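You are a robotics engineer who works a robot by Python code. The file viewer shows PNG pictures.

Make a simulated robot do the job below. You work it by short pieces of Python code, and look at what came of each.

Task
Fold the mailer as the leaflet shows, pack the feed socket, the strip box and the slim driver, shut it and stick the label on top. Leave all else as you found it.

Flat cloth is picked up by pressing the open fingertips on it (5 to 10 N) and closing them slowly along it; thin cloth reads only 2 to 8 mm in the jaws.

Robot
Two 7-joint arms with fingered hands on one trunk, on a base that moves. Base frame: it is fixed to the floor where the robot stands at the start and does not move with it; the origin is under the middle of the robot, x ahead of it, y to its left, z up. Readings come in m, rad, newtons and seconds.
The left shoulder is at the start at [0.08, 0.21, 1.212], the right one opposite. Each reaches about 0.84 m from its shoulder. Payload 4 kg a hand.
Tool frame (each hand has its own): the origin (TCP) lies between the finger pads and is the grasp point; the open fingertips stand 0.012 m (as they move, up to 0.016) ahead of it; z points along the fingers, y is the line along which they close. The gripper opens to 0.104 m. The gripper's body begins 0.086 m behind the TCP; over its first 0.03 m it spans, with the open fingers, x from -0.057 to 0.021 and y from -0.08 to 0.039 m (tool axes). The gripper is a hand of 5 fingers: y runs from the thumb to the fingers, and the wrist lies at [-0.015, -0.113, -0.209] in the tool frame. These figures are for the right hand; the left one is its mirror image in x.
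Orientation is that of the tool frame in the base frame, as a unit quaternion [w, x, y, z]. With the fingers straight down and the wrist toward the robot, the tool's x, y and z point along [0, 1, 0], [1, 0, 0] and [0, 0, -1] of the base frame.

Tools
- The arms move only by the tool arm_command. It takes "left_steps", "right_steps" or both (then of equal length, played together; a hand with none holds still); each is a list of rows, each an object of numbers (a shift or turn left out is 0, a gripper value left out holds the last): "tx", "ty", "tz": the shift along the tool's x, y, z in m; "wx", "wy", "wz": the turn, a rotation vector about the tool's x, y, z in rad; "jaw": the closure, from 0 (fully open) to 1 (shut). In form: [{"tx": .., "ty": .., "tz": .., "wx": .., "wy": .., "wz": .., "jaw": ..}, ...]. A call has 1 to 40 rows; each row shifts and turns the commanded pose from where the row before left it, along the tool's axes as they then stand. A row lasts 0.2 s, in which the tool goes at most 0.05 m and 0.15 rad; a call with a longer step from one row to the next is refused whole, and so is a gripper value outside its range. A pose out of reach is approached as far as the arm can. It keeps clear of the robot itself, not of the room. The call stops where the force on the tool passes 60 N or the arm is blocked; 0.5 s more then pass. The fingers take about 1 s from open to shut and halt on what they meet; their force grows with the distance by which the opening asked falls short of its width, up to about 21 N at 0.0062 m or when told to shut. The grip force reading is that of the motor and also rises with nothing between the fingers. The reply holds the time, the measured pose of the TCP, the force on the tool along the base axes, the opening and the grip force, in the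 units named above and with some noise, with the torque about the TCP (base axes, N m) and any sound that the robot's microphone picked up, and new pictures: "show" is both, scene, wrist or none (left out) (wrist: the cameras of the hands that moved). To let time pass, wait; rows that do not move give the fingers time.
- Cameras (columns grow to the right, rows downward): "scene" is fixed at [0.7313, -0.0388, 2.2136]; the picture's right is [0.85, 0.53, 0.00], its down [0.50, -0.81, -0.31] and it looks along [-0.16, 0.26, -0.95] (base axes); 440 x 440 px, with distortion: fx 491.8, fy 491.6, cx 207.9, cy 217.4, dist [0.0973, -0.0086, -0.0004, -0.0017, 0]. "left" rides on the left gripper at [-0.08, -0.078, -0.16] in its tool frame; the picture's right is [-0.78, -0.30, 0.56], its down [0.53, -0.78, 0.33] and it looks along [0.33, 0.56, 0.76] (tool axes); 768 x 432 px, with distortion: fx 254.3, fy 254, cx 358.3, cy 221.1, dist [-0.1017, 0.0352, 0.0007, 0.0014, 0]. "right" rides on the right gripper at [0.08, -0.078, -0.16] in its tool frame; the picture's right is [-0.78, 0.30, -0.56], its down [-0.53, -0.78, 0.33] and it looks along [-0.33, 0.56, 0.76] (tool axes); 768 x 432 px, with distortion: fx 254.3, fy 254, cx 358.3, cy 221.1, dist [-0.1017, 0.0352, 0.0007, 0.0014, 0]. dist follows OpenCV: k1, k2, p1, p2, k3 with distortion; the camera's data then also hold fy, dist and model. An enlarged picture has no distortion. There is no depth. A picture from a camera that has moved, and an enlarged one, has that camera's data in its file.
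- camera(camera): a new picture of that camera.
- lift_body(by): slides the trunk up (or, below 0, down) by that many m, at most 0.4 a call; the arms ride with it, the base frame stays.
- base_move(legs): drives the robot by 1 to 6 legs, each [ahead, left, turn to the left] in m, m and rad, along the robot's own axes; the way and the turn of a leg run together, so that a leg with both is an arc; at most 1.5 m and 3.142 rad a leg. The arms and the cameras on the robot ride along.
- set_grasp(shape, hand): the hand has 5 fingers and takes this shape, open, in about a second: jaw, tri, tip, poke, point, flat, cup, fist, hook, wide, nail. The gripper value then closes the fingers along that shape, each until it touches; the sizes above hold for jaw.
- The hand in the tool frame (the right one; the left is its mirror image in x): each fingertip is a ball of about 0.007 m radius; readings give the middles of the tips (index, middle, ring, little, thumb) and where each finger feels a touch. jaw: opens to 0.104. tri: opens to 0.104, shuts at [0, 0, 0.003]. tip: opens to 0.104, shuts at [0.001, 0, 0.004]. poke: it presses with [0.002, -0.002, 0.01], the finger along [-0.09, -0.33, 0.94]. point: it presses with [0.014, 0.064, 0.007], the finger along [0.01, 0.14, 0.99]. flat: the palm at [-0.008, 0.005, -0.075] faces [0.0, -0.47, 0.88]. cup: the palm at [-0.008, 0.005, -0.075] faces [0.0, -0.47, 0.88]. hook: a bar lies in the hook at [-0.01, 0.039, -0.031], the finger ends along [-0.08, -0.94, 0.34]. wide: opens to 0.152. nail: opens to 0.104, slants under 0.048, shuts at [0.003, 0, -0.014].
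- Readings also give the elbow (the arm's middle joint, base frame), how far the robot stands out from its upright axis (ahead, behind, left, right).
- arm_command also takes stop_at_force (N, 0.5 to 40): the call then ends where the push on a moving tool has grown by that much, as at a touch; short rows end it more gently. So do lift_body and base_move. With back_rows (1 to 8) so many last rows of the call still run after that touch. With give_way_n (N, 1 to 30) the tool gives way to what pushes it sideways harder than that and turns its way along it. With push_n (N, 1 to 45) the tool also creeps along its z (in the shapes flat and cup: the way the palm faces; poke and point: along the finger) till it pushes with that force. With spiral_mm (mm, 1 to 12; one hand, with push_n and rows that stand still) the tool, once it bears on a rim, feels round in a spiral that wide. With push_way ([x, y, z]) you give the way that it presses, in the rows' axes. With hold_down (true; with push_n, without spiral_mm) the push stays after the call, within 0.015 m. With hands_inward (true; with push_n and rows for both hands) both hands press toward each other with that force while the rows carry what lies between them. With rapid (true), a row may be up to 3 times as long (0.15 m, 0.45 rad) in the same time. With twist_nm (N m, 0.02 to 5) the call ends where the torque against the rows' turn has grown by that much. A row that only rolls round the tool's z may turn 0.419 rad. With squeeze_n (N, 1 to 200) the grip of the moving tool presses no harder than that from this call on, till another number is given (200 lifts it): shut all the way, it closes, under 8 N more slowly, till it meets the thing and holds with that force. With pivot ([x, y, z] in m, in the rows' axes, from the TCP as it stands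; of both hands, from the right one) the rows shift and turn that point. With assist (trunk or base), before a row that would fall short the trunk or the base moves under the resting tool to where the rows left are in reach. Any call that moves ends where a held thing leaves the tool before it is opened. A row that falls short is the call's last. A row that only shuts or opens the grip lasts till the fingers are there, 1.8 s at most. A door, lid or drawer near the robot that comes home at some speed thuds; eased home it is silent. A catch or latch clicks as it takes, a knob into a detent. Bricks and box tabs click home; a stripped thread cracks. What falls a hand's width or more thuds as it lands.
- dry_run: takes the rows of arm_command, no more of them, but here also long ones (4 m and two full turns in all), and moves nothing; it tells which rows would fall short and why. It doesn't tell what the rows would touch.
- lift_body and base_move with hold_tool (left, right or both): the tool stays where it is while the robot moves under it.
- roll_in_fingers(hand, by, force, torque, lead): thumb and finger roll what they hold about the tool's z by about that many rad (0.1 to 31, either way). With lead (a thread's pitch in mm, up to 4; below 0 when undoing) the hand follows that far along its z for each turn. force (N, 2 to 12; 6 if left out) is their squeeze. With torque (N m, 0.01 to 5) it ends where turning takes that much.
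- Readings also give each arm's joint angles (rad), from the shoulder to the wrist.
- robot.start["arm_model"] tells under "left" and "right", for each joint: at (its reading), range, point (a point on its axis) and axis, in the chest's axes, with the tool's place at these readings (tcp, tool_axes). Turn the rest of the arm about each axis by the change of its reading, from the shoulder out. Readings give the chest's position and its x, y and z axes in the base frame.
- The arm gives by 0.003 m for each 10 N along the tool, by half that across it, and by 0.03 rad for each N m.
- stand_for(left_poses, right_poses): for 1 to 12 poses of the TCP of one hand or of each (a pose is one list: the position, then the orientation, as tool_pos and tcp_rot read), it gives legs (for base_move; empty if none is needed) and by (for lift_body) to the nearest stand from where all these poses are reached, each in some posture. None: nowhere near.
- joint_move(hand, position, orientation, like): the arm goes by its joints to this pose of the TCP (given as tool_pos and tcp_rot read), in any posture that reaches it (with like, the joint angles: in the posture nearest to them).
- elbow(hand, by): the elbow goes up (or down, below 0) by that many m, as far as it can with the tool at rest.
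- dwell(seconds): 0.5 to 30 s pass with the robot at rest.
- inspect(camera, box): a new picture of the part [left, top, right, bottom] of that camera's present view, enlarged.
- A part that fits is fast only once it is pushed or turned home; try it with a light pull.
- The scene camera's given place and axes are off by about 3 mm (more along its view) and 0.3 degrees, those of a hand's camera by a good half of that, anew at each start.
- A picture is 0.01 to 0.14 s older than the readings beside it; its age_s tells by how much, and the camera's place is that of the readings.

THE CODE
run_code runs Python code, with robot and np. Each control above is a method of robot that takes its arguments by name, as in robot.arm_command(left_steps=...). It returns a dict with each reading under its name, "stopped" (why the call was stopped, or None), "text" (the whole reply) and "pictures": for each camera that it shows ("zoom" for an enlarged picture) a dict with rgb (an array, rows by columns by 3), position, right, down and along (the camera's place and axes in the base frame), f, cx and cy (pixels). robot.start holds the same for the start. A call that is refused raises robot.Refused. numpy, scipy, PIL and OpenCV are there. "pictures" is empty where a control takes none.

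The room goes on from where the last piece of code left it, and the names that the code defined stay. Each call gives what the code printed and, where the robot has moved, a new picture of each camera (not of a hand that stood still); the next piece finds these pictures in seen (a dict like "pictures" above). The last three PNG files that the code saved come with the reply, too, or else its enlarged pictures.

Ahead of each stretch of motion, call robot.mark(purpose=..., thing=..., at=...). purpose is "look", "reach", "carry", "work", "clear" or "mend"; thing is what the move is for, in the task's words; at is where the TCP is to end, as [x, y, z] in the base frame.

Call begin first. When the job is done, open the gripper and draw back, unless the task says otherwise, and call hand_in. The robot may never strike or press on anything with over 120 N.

Request:
begin()

```text
The code runs in /workdir/runs/start0.
clock: 0.0
left_tool_pos: [0.3605, 0.2766, 0.9706]
left_tcp_rot: [-0.001, 0.707, 0.707, -0.001]
left_wrist_force: [-0.9, 0.4, -0.2]
left_wrist_torque: [-0.03, 0.01, 0.01]
left_gripper_width: 0.1035
left_gripper_force: 0.1
left_shape: jaw
left_fingertips: [[-0.0061, 0.0582, 0.0032], [0.0105, 0.059, 0.0039], [0.0284, 0.06, 0.0002], [0.0426, 0.0568, -0.0182], [0.0005, -0.0594, 0.0027]]
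left_joint angles: [0.284, 0.222, 0.176, 2.375, 0.26, -1.991, -0.288]
left_elbow: [0.1254, 0.2179, 0.9159]
right_tool_pos: [0.5049, -0.0662, 0.9441]
right_tcp_rot: [0.001, 0.707, 0.707, -0.001]
right_wrist_force: [-1.0, 0.2, -0.1]
right_wrist_torque: [0.0, -0.01, -0.02]
right_gripper_width: 0.1036
right_gripper_force: 0.1
right_shape: jaw
right_fingertips: [[0.0052, 0.0587, 0.0035], [-0.0111, 0.0587, 0.0044], [-0.0278, 0.0594, 0.0003], [-0.0427, 0.0572, -0.0194], [0.0004, -0.059, 0.0026]]
right_joint angles: [-0.209, 0.506, -0.229, 1.808, -0.154, -1.709, 0.375]
right_elbow: [0.2089, -0.1867, 0.9401]
trunk travel left (down, up): [-0.587, 0.253]
robot x, y, heading: [-0.0003, -0.0, -0.003]
stands out: [0.581, 0.27, 0.338, 0.286]
chest position: [0.0033, 0.001, 1.2116]
chest axes: [[1.0, 0.0, -0.002], [0.0, 1.0, -0.0005], [0.002, 0.0005, 1.0]]
at 0 s; pictures: scene, right, left
```

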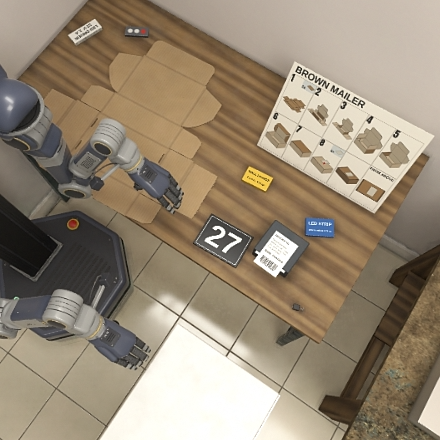

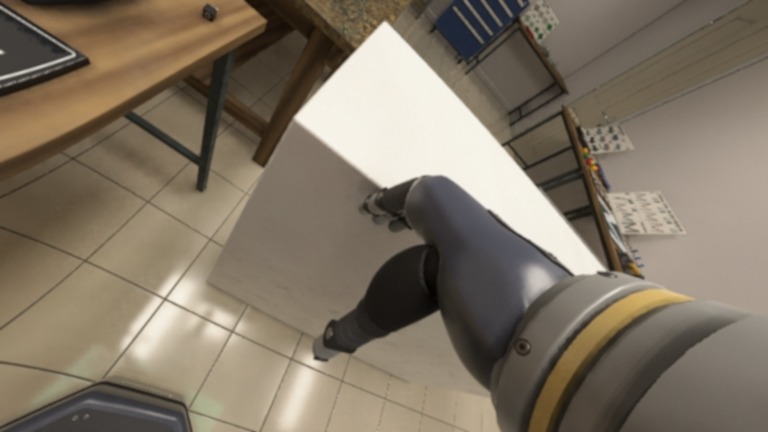

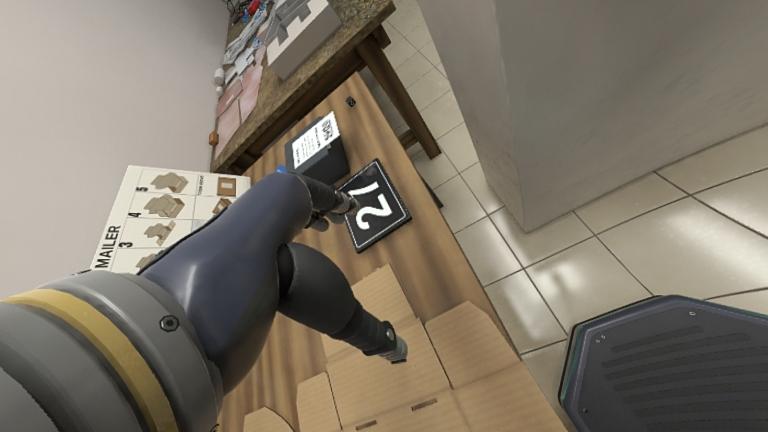

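```python
from PIL import Image
import os
print(robot.start.keys())
def zoom(cam, box, name):
    r = robot.inspect(camera=cam, box=box)
    p = r['pictures']['zoom']
    Image.fromarray(p['rgb']).save(name)
    return p
z1=zoom('scene',[255,55,435,220],'z1.png')
print({k:v for k,v in z1.items() if k!='rgb'}, z1['rgb'].shape)
z2=zoom('scene',[260,60,350,150],'z2.png')
z3=zoom('scene',[330,110,430,210],'z3.png')
print(robot.start['arm_model'])
```

```text
dict_keys(['stopped', 'text', 'clock', 'left_tool_pos', 'left_tcp_rot', 'left_wrist_force', 'left_wrist_torque', 'left_gripper_width', 'left_gripper_force', 'left_shape', 'left_fingertips', 'left_joint angles', 'left_elbow', 'right_tool_pos', 'right_tcp_rot', 'right_wrist_force', 'right_wrist_torque', 'right_gripper_width', 'right_gripper_force', 'right_shape', 'right_fingertips', 'right_joint angles', 'right_elbow', 'trunk travel left (down, up)', 'robot x, y, heading', 'stands out', 'chest position', 'chest axes', 'pictures', 'arm_model'])
{'position': array([ 0.7313, -0.0388,  2.2136]), 'right': array([0.8481, 0.5299, 0.    ]), 'down': array([ 0.5044, -0.8072, -0.3068]), 'along': array([-0.1626,  0.2602, -0.9518]), 'f': 1225.9, 'cx': -116.5, 'cy': 416.9, 'age_s': 0.055} (440, 440, 3)
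{'left': {'at': [0.28519, 0.22201, 0.17628, 2.37522, 0.26023, -1.9909, -0.28833], 'range': [[-1.8675, 1.8675], [-1.15192, 2.16421], [-2.56563, 2.56563], [0.03491, 2.56563], [-2.86234, 2.86234], [-2.00713, 2.00713], [-3.00197, 3.00197]], 'point': [[0.0774, 0.2094, 0.0704], [0.0776, 0.2094, 0.0004], [0.0967, 0.215, -0.0874], [0.1241, 0.2194, -0.2965], [0.1519, 0.2371, -0.2042], [0.2439, 0.2899, -0.0299], [0.2862, 0.29, -0.0857]], 'axis': [[-0.002, -0.0005, 1.0], [0.2813, -0.9596, 0.0001], [-0.2132, -0.0624, 0.975], [0.4411, -0.8966, 0.0391], [-0.451, -0.2591, -0.8541], [0.2265, -0.9588, 0.1712], [-0.6043, -0.0005, 0.7968]], 'slides': [False, False, False, False, False, False, False], 'tcp': [0.358, 0.2751, -0.2388], 'tool_axes': [[0.0, 1.0, 0.0006], [1.0, 0.0, 0.0031], [0.0031, 0.0006, -1.0]]}, 'right': {'at': [-0.20892, 0.50632, -0.22829, 1.80868, -0.15324, -1.7092, 0.3749], 'range': [[-1.8675, 1.8675], [-1.15192, 2.16421], [-2.56563, 2.56563], [0.03491, 2.56563], [-2.86234, 2.86234], [-2.00713, 2.00713], [-3.00197, 3.00197]], 'point': [[0.0774, -0.2106, 0.0702], [0.0776, -0.2106, 0.0002], [0.1204, -0.2015, -0.0785], [0.2047, -0.1882, -0.2714], [0.2543, -0.1572, -0.1927], [0.3871, -0.0832, -0.0567], [0.4294, -0.0832, -0.1125]], 'axis': [[0.002, 0.0005, -1.0], [0.2074, -0.9783, 0.0], [0.4762, 0.101, -0.8735], [0.3954, -0.9119, 0.1101], [0.6511, 0.3629, 0.6666], [0.2919, -0.9305, 0.2214], [0.6041, -0.0001, -0.7969]], 'slides': [False, False, False, False, False, False, False], 'tcp': [0.5011, -0.0682, -0.2656], 'tool_axes': [[0.0, 1.0, -0.0002], [1.0, 0.0, 0.0028], [0.0028, -0.0002, -1.0]]}}
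at 0 s; pictures: z1.png, z2.png, z3.png
```

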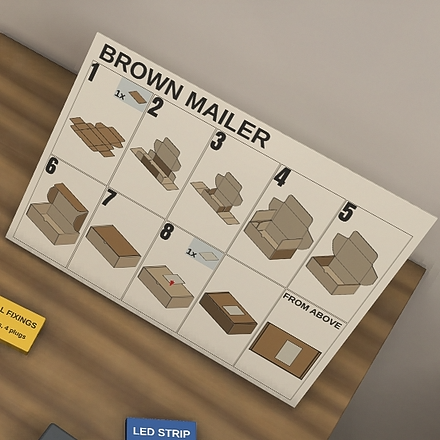

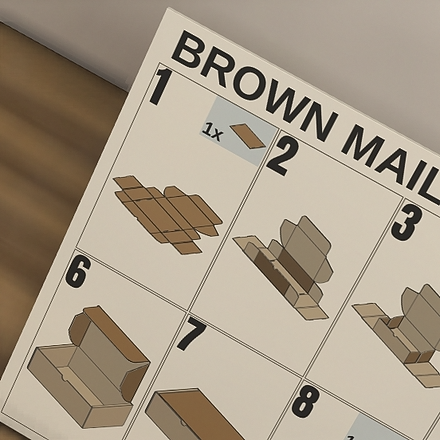

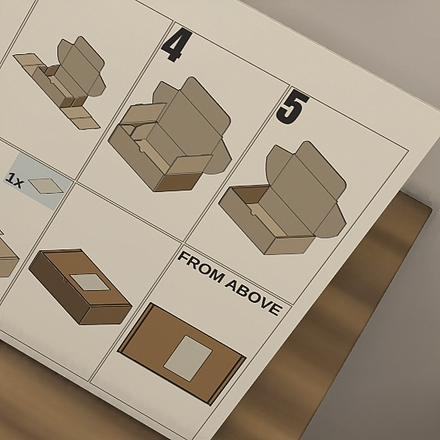

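```python
def zs(cam, boxes, name, cols=2):
    ims=[robot.inspect(camera=cam, box=b)['pictures']['zoom']['rgb'] for b in boxes]
    ims=[np.array(Image.fromarray(i).resize((700,int(700*i.shape[0]/i.shape[1])),Image.LANCZOS)) for i in ims]
    h=max(i.shape[0] for i in ims)
    rows=(len(ims)+cols-1)//cols
    out=np.zeros((rows*h,cols*700,3),np.uint8)
    for k,i in enumerate(ims):
        out[(k//cols)*h:(k//cols)*h+i.shape[0],(k%cols)*700:(k%cols+1)*700]=i
    Image.fromarray(out).save(name)
zs('scene',[[278,86,312,120],[302,96,336,130],[326,110,360,144],[350,124,386,160]],'z1.png')
zs('scene',[[376,136,412,172],[261,120,295,154],[285,133,319,167],[306,143,344,181]],'z2.png')
zs('scene',[[330,158,364,192],[352,171,388,207]],'z3.png')
```

```text
at 0 s; pictures: z1.png, z2.png, z3.png
```

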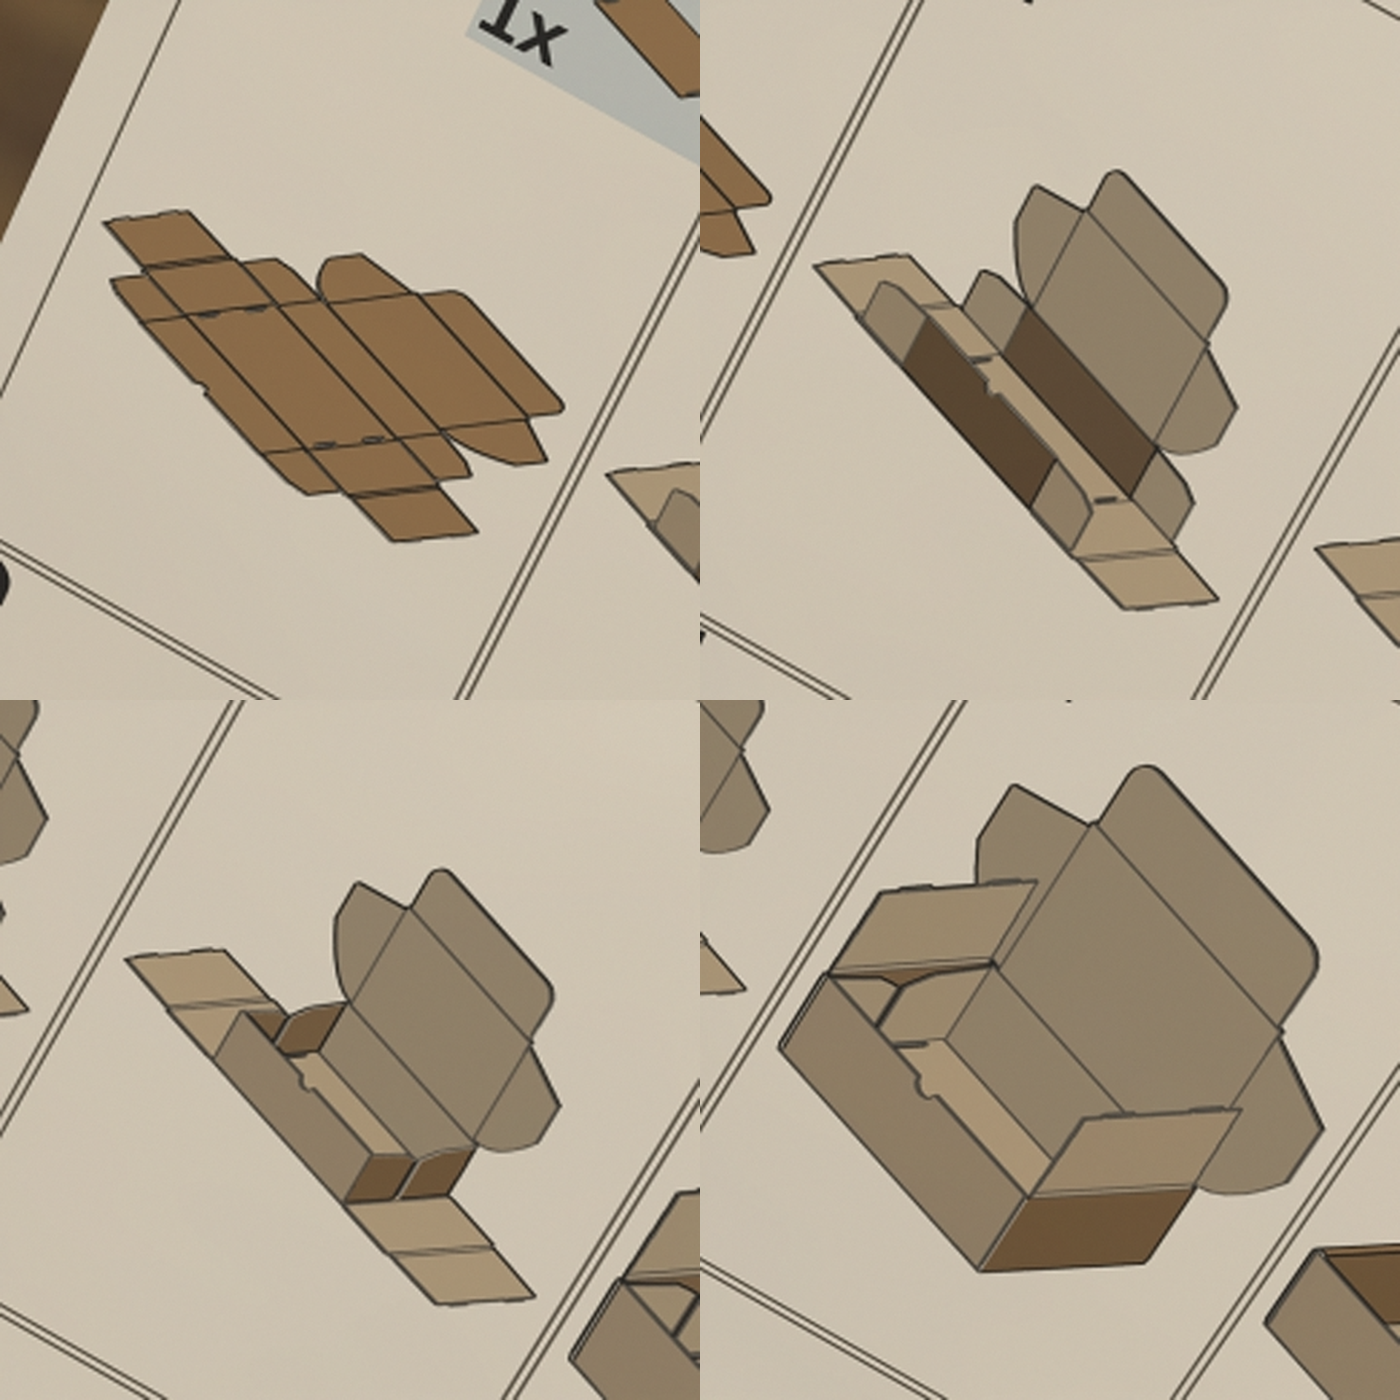

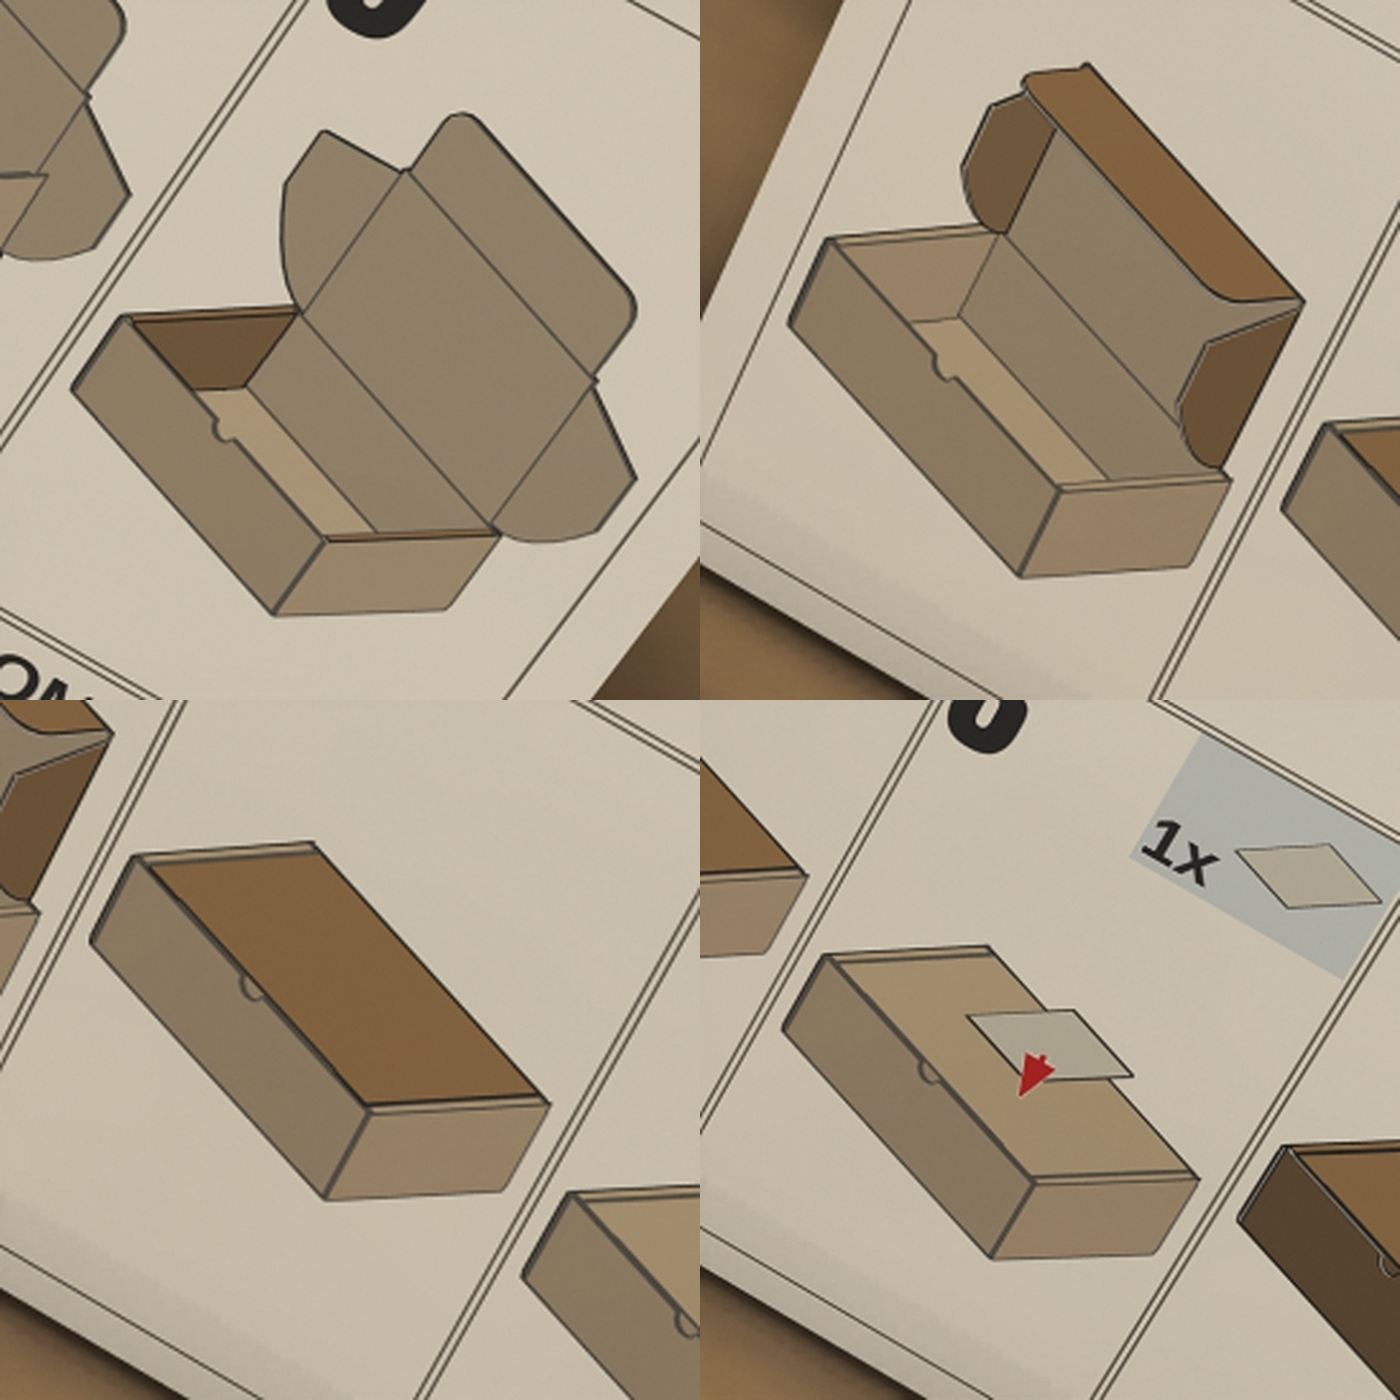

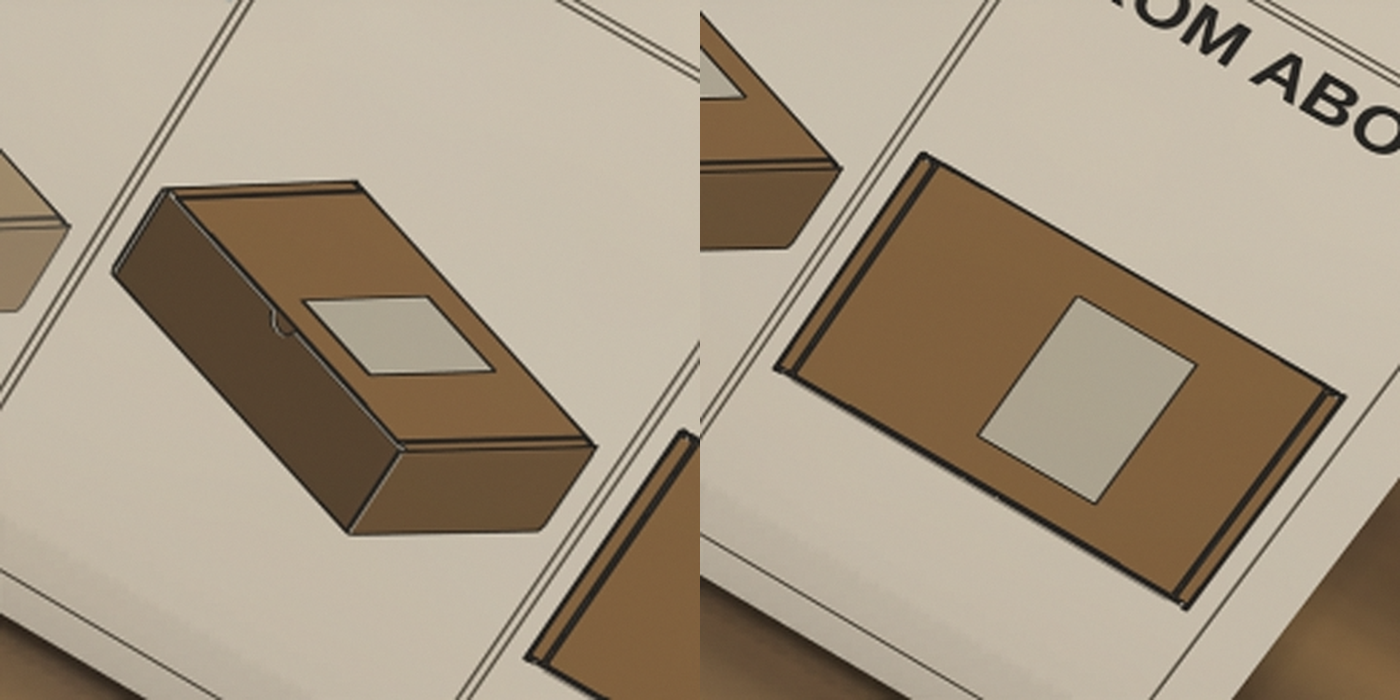

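```python
def zbig(cam, box, name, size=1100):
    p=robot.inspect(camera=cam, box=box)['pictures']['zoom']
    i=p['rgb']; s=size/i.shape[1]
    im=Image.fromarray(i).resize((size,int(round(i.shape[0]*s))),Image.LANCZOS); im.save(name)
    q=dict(p); q['rgb']=np.array(im); q['f']=p['f']*s; q['cx']=(p['cx']+.5)*s-.5; q['cy']=(p['cy']+.5)*s-.5
    return q
A=zbig('scene',[20,10,240,230],'z1.png')
zs('scene',[[62,8,112,58],[112,8,162,58],[232,154,282,204],[294,202,344,252]],'z2.png')
zs('scene',[[245,212,315,282],[280,290,314,324]],'z3.png')
```

```text
at 0 s; pictures: z1.png, z2.png, z3.png
```

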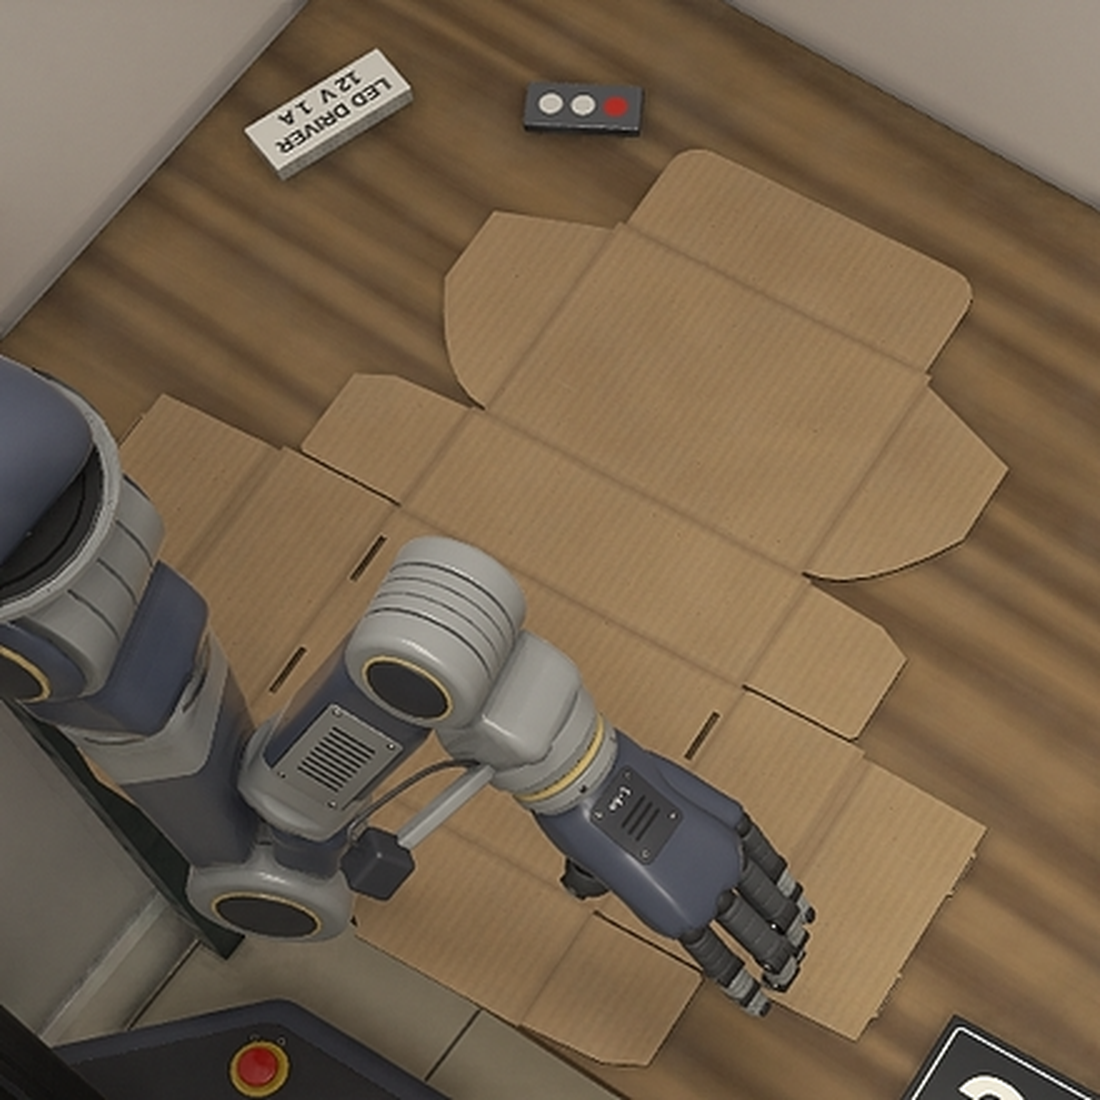

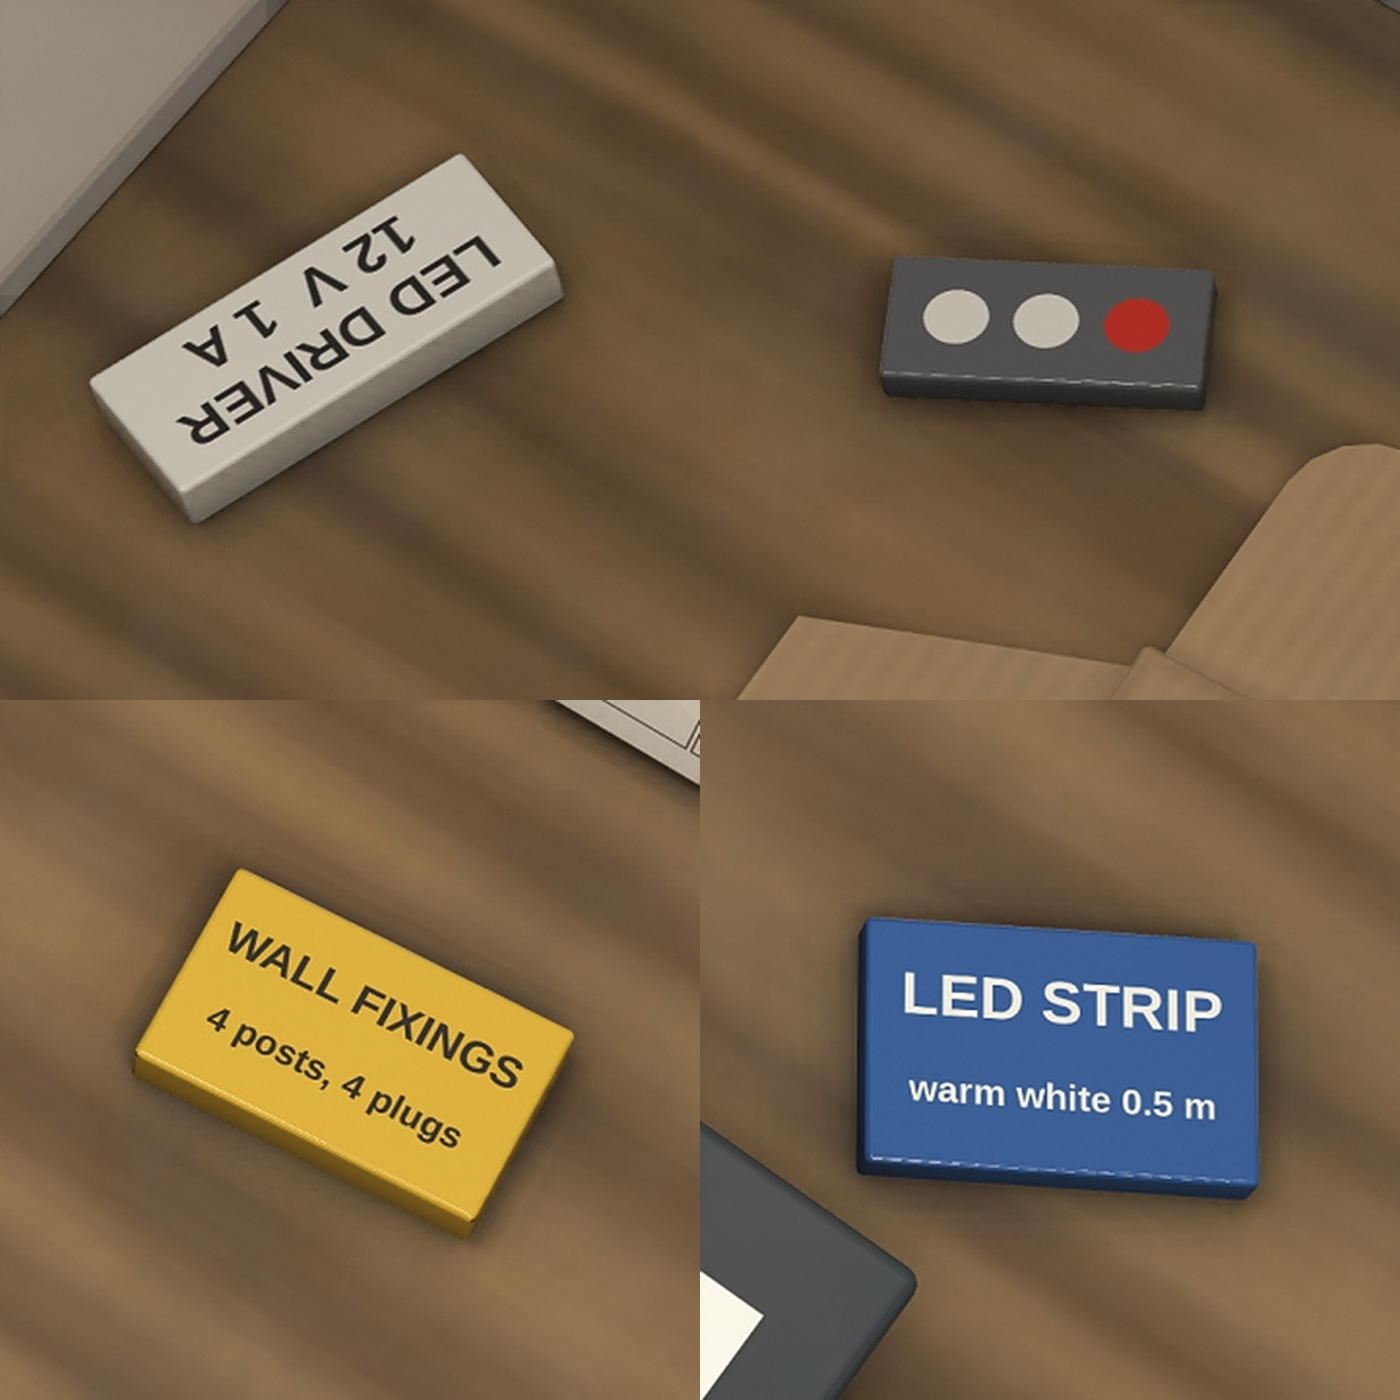

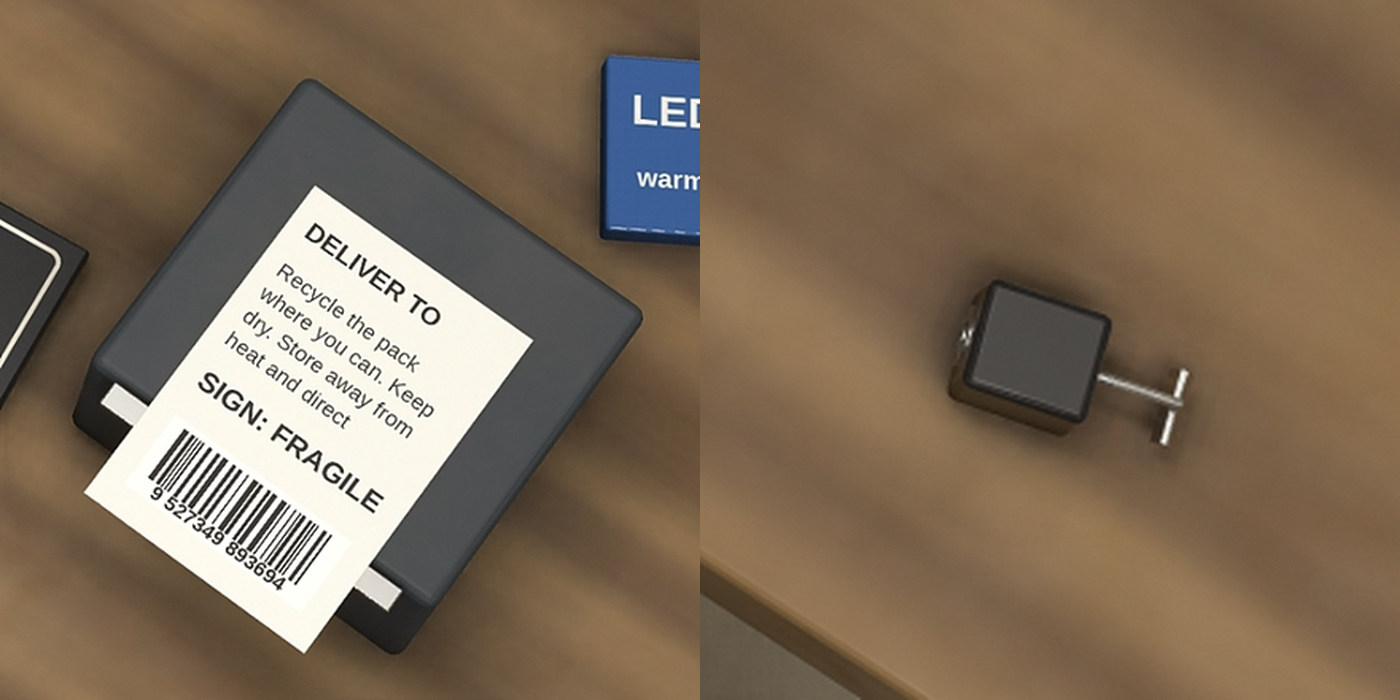

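```python
L1=zbig('left',[260,60,460,260],'z1.png')
L2=zbig('left',[280,220,560,432],'z2.png')
S1=zbig('scene',[170,170,350,350],'z3.png')
for q in (L1,L2,S1): print({k:v for k,v in q.items() if k!='rgb'}, q['rgb'].shape)
```

```text
{'position': array([0.2842, 0.1959, 1.1316]), 'right': array([-0.2959, -0.7775, -0.5549]), 'down': array([-0.778 ,  0.5332, -0.3322]), 'along': array([ 0.5542,  0.3334, -0.7627]), 'f': 755.6770833333334, 'cx': 545.6328125, 'cy': 505.52864583333337, 'age_s': 0.039} (623, 1100, 3)
{'position': array([0.2842, 0.1959, 1.1316]), 'right': array([-0.2959, -0.7775, -0.5549]), 'down': array([-0.778 ,  0.5332, -0.3322]), 'along': array([ 0.5542,  0.3334, -0.7627]), 'f': 695.3776041666667, 'cx': 369.17447916666674, 'cy': 3.796875, 'age_s': 0.039} (623, 1100, 3)
{'position': array([ 0.7313, -0.0388,  2.2136]), 'right': array([0.8481, 0.5299, 0.    ]), 'down': array([ 0.5044, -0.8072, -0.3068]), 'along': array([-0.1626,  0.2602, -0.9518]), 'f': 3022.0, 'cx': 233.25, 'cy': 291.5, 'age_s': 0.055} (1100, 1100, 3)
at 0 s; pictures: z1.png, z2.png, z3.png
```

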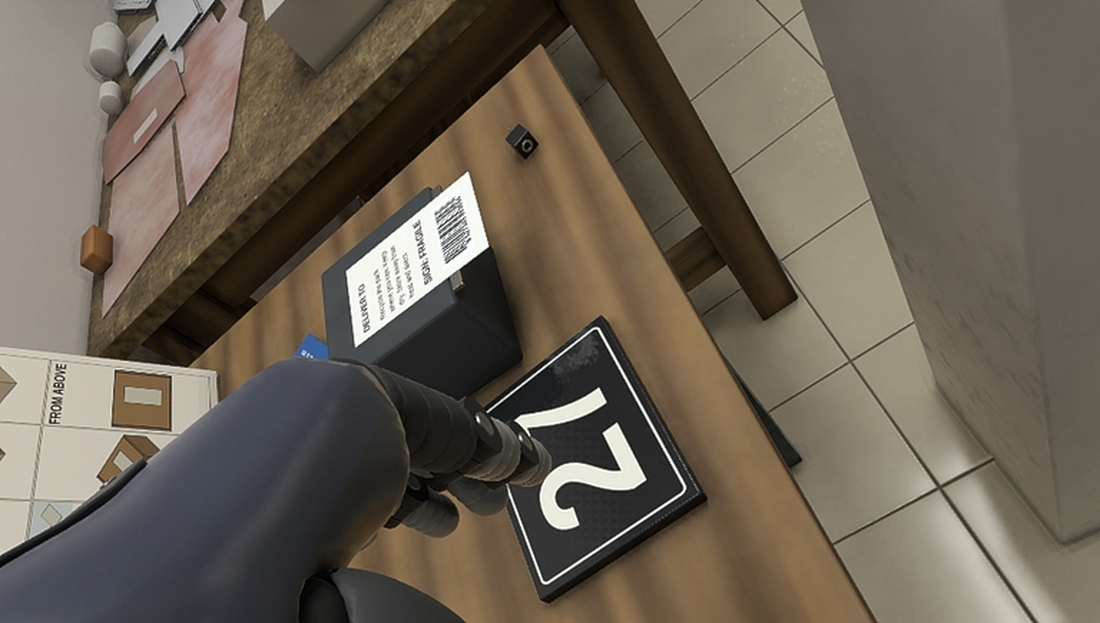

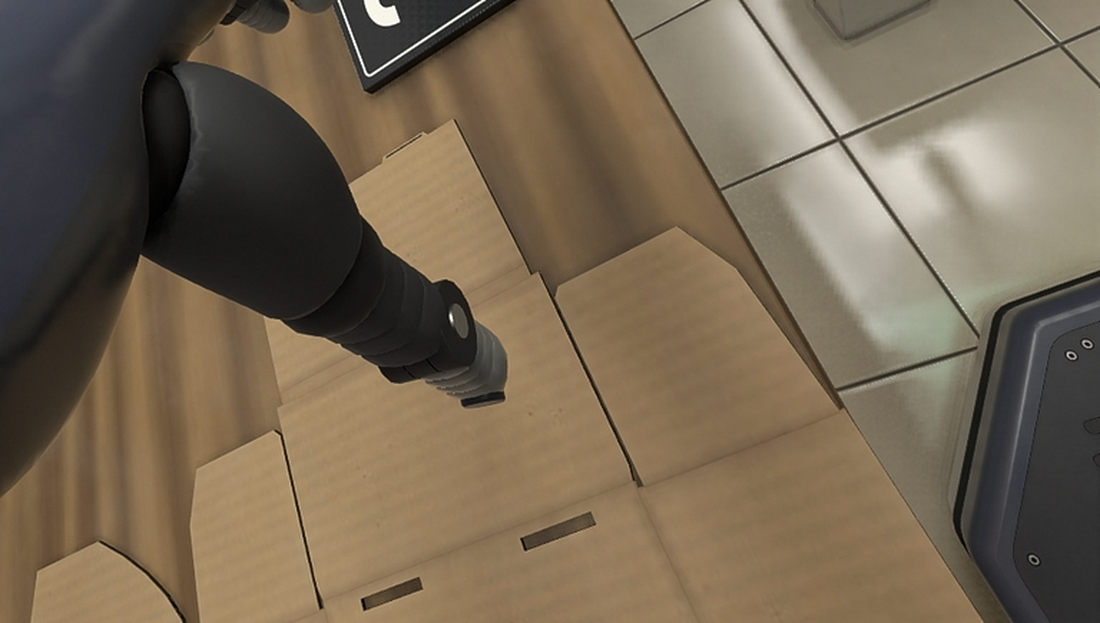

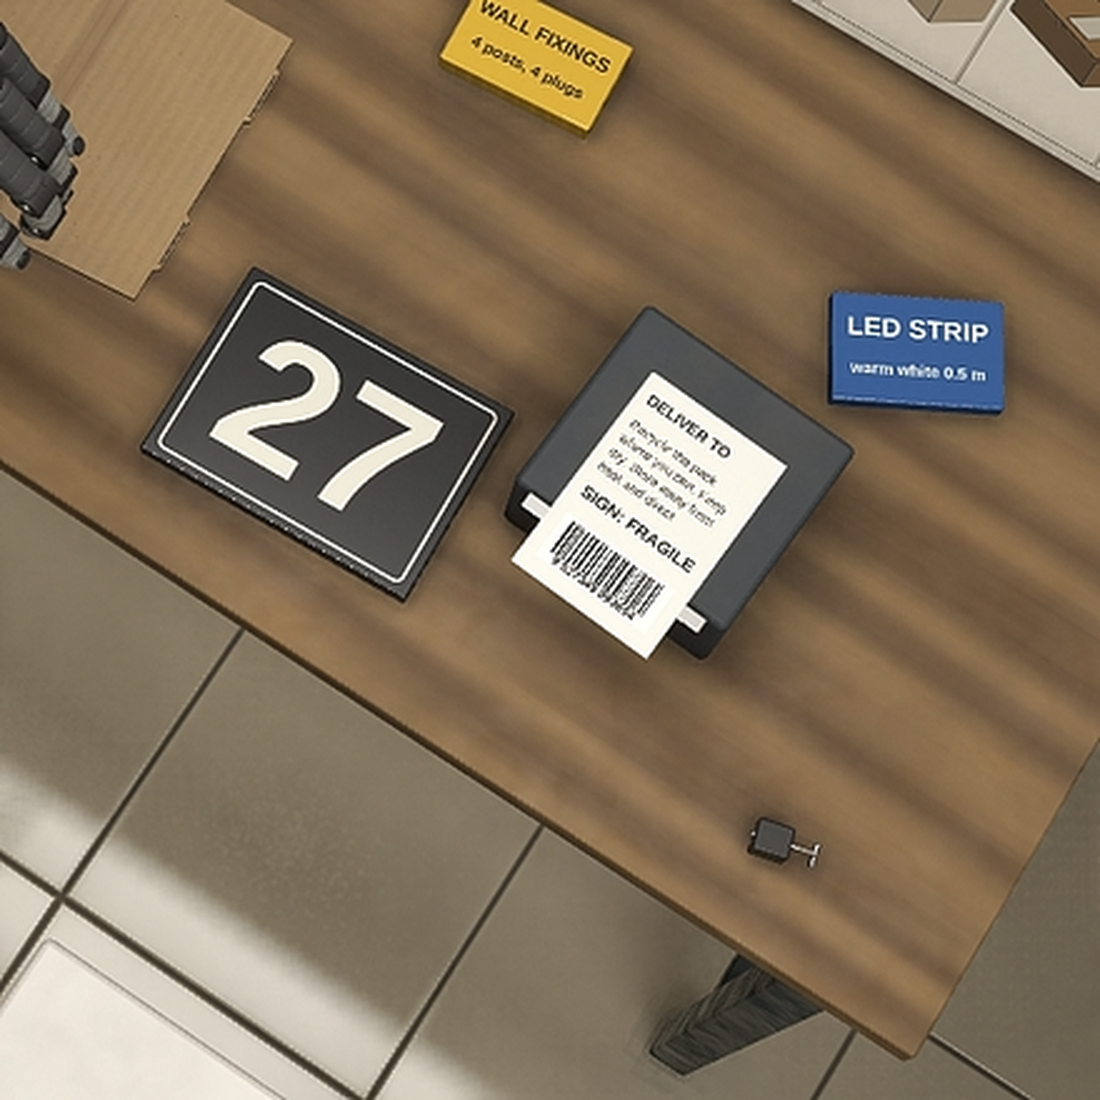

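```python
np.set_printoptions(precision=4,suppress=True,linewidth=160)
def ray(p,u,v):
    d=np.array(p['along'])+np.array(p['right'])*(u-p['cx'])/p['f']+np.array(p['down'])*(v-p['cy'])/p['f']
    return np.array(p['position'],float),d/np.linalg.norm(d)
def onz(p,u,v,z):
    o,d=ray(p,u,v); return o+d*(z-o[2])/d[2]
def onplane(p,u,v,p0,n):
    o,d=ray(p,u,v); n=np.array(n,float); return o+d*((np.array(p0)-o)@n)/(d@n)
def tri(*obs):
    M=np.zeros((3,3));b=np.zeros(3);rs=[]
    for p,u,v in obs:
        o,d=ray(p,u,v);P=np.eye(3)-np.outer(d,d);M+=P;b+=P@o;rs.append((o,P))
    x=np.linalg.solve(M,b)
    return x,[round(float(np.linalg.norm(P@(x-o))),4) for o,P in rs]
def proj(p,X):
    d=np.array(X,float)-p['position']
    z=d@p['along']; return np.array([p['cx']+p['f']*(d@p['right'])/z,p['cy']+p['f']*(d@p['down'])/z])
print('table corner',tri((L1,541,44),(S1,915,1056)))
print('label c1',tri((L1,469,171),(S1,647,659)))
print('label c2',tri((L1,489,245),(S1,512,560)))
print('label c3',tri((L1,356,347),(S1,653,372)))
print('label c4',tri((L1,346,268),(S1,788,466)))
print('plate',tri((L1,602,316),(S1,404,598)))
print('blank',tri((L2,455,120),(S1,135,297)))
print('blank',tri((L2,455,120),(A,865,1040)))
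print('ear',tri((L2,677,227),(A,651,1063)))
print('ear',tri((L2,845,408),(A,523,1026)))
print('ear',tri((L2,197,468),(A,906,660)))
print('base corner',tri((L2,321,608),(A,745,688)))
print('base corner',tri((L2,639,486),(A,595,913)))
```

```text
table corner (array([0.95  , 0.2054, 0.7727]), [0.0015, 0.0015])
label c1 (array([0.7518, 0.2846, 0.8499]), [0.0, 0.0])
label c2 (array([0.6762, 0.2921, 0.85  ]), [0.0003, 0.0003])
label c3 (array([0.6864, 0.4061, 0.8501]), [0.0014, 0.0014])
label c4 (array([0.7624, 0.398 , 0.8525]), [0.0003, 0.0003])
plate (array([0.6387, 0.2649, 0.7803]), [0.0, 0.0])
blank (array([0.4436, 0.3291, 0.7671]), [0.001, 0.001])
blank (array([0.4466, 0.3325, 0.7601]), [0.0002, 0.0002])
ear (array([0.3427, 0.2506, 0.7562]), [0.0007, 0.0007])
ear (array([0.2553, 0.231 , 0.7358]), [0.0023, 0.0023])
ear (array([0.3324, 0.5578, 0.7799]), [0.0046, 0.0046])
base corner (array([0.2541, 0.4882, 0.7782]), [0.0061, 0.0061])
base corner (array([0.2537, 0.3199, 0.7471]), [0.0037, 0.0037])
at 0 s; pictures: none, as the robot has not moved
```

```python
import cv2
print({k:v for k,v in A.items() if k!='rgb'})
print(onz(A,865,1040,.77),onz(S1,135,297,.77))
print(onz(A,987,828,.77),onz(S1,292,41,.77))
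sc=robot.camera(camera='scene')['pictures']['scene']
print({k:v for k,v in sc.items() if k!='rgb'})
def ortho(p,x0,x1,y0,y1,z,res=0.0007):
    xs=np.arange(x0,x1,res); ys=np.arange(y1,y0,-res)
    X,Y=np.meshgrid(xs,ys); P=np.stack([X,Y,np.full_like(X,z)],-1)-p['position']
    zc=P@p['along']; a=(P@p['right'])/zc; b=(P@p['down'])/zc
    if p.get('dist') is not None:
        k1,k2,p1,p2,k3=p['dist']; r2=a*a+b*b; k=1+k1*r2+k2*r2*r2+k3*r2**3
        a,b=a*k+2*p1*a*b+p2*(r2+2*a*a), b*k+p1*(r2+2*b*b)+2*p2*a*b
    u=p['cx']+p['f']*a; v=p['cy']+p.get('fy',p['f'])*b
    u[zc<0]=-1
    return cv2.remap(p['rgb'],u.astype(np.float32),v.astype(np.float32),cv2.INTER_CUBIC)
o1=ortho(A,-0.25,0.55,0.15,0.85,.77); o2=ortho(L2,-0.25,0.55,0.15,0.85,.77); o3=ortho(S1,-0.25,0.55,0.15,0.85,.77)
Image.fromarray(o1).save('z1.png')
Image.fromarray((o1*.5+o2*.5).astype(np.uint8)).save('z2.png')
```

```text
{'position': array([ 0.7313, -0.0388,  2.2136]), 'right': array([0.8481, 0.5299, 0.    ]), 'down': array([ 0.5044, -0.8072, -0.3068]), 'along': array([-0.1626,  0.2602, -0.9518]), 'f': 2492.25, 'cx': 938.0, 'cy': 1035.25, 'age_s': 0.055}
[0.4486 0.3297 0.77  ] [0.4444 0.3273 0.77  ]
[0.4385 0.4876 0.77  ] [0.4385 0.487  0.77  ]
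{'position': array([ 0.7313, -0.0388,  2.2136]), 'right': array([0.8481, 0.5299, 0.    ]), 'down': array([ 0.5044, -0.8072, -0.3068]), 'along': array([-0.1626,  0.2602, -0.9518]), 'f': 491.8, 'cx': 207.9, 'cy': 217.4, 'fy': 491.6, 'dist': array([ 0.0973, -0.0086, -0.0004, -0.0017,  0.    ]), 'model': 'radial', 'age_s': 0.055}
at 0 s; pictures: z1.png, z2.png
```

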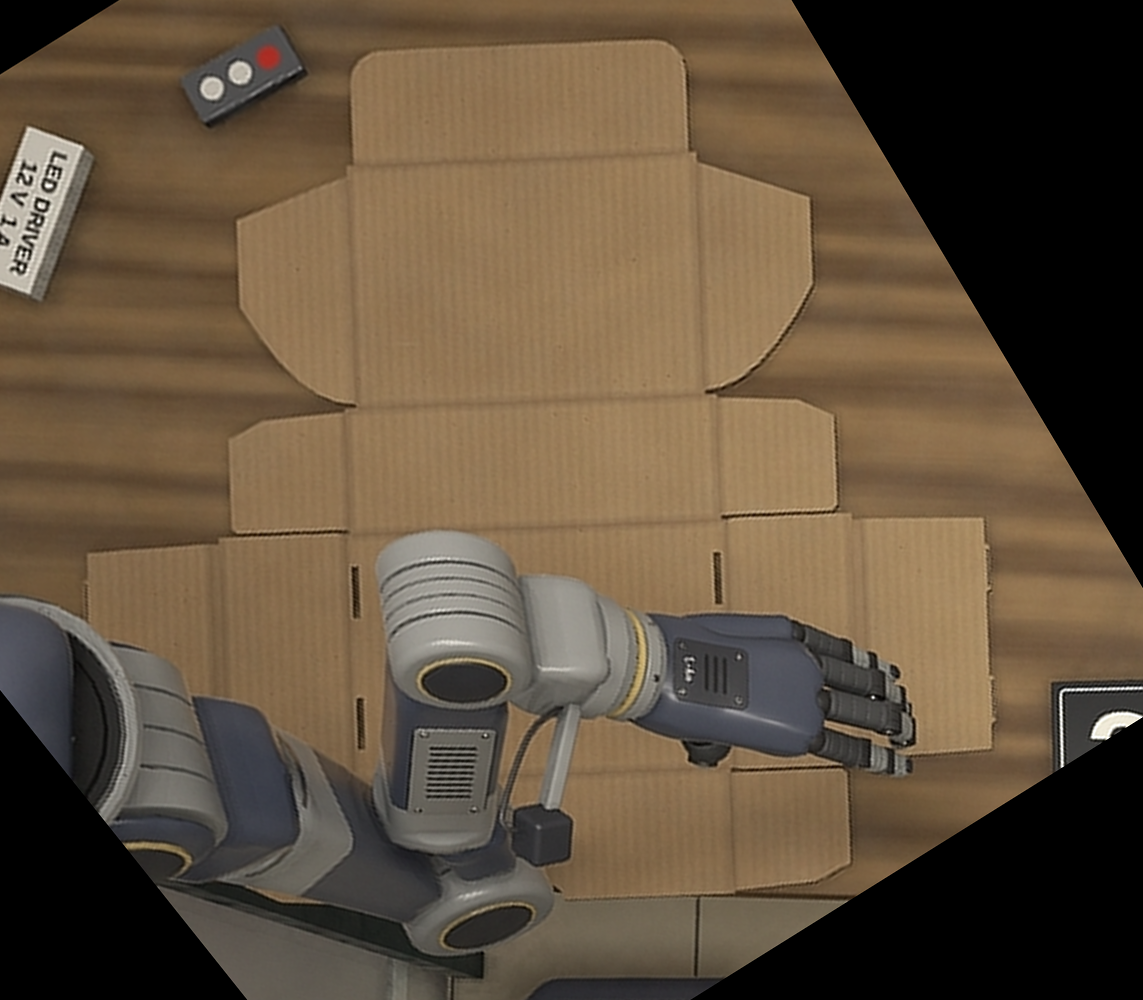

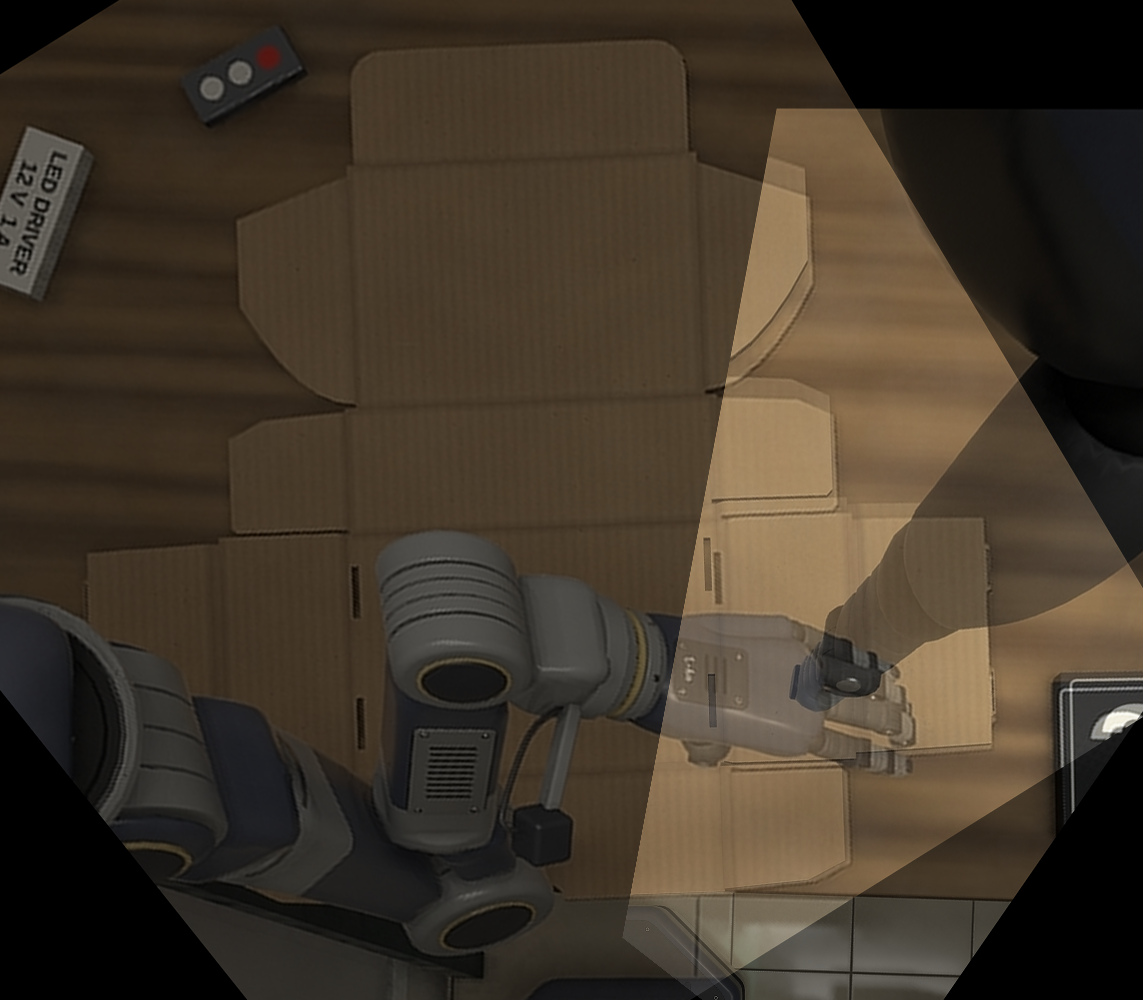

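```python
zs('left',[[380,240,470,290],[300,360,400,430],[440,290,560,380],[370,320,430,365]],'z1.png')
zs('scene',[[160,185,190,215],[120,340,156,376],[185,90,230,135],[125,190,175,240]],'z2.png')
F=zbig('scene',[0,0,440,440],'z3.png')
```

```text
at 0 s; pictures: z1.png, z2.png, z3.png
```

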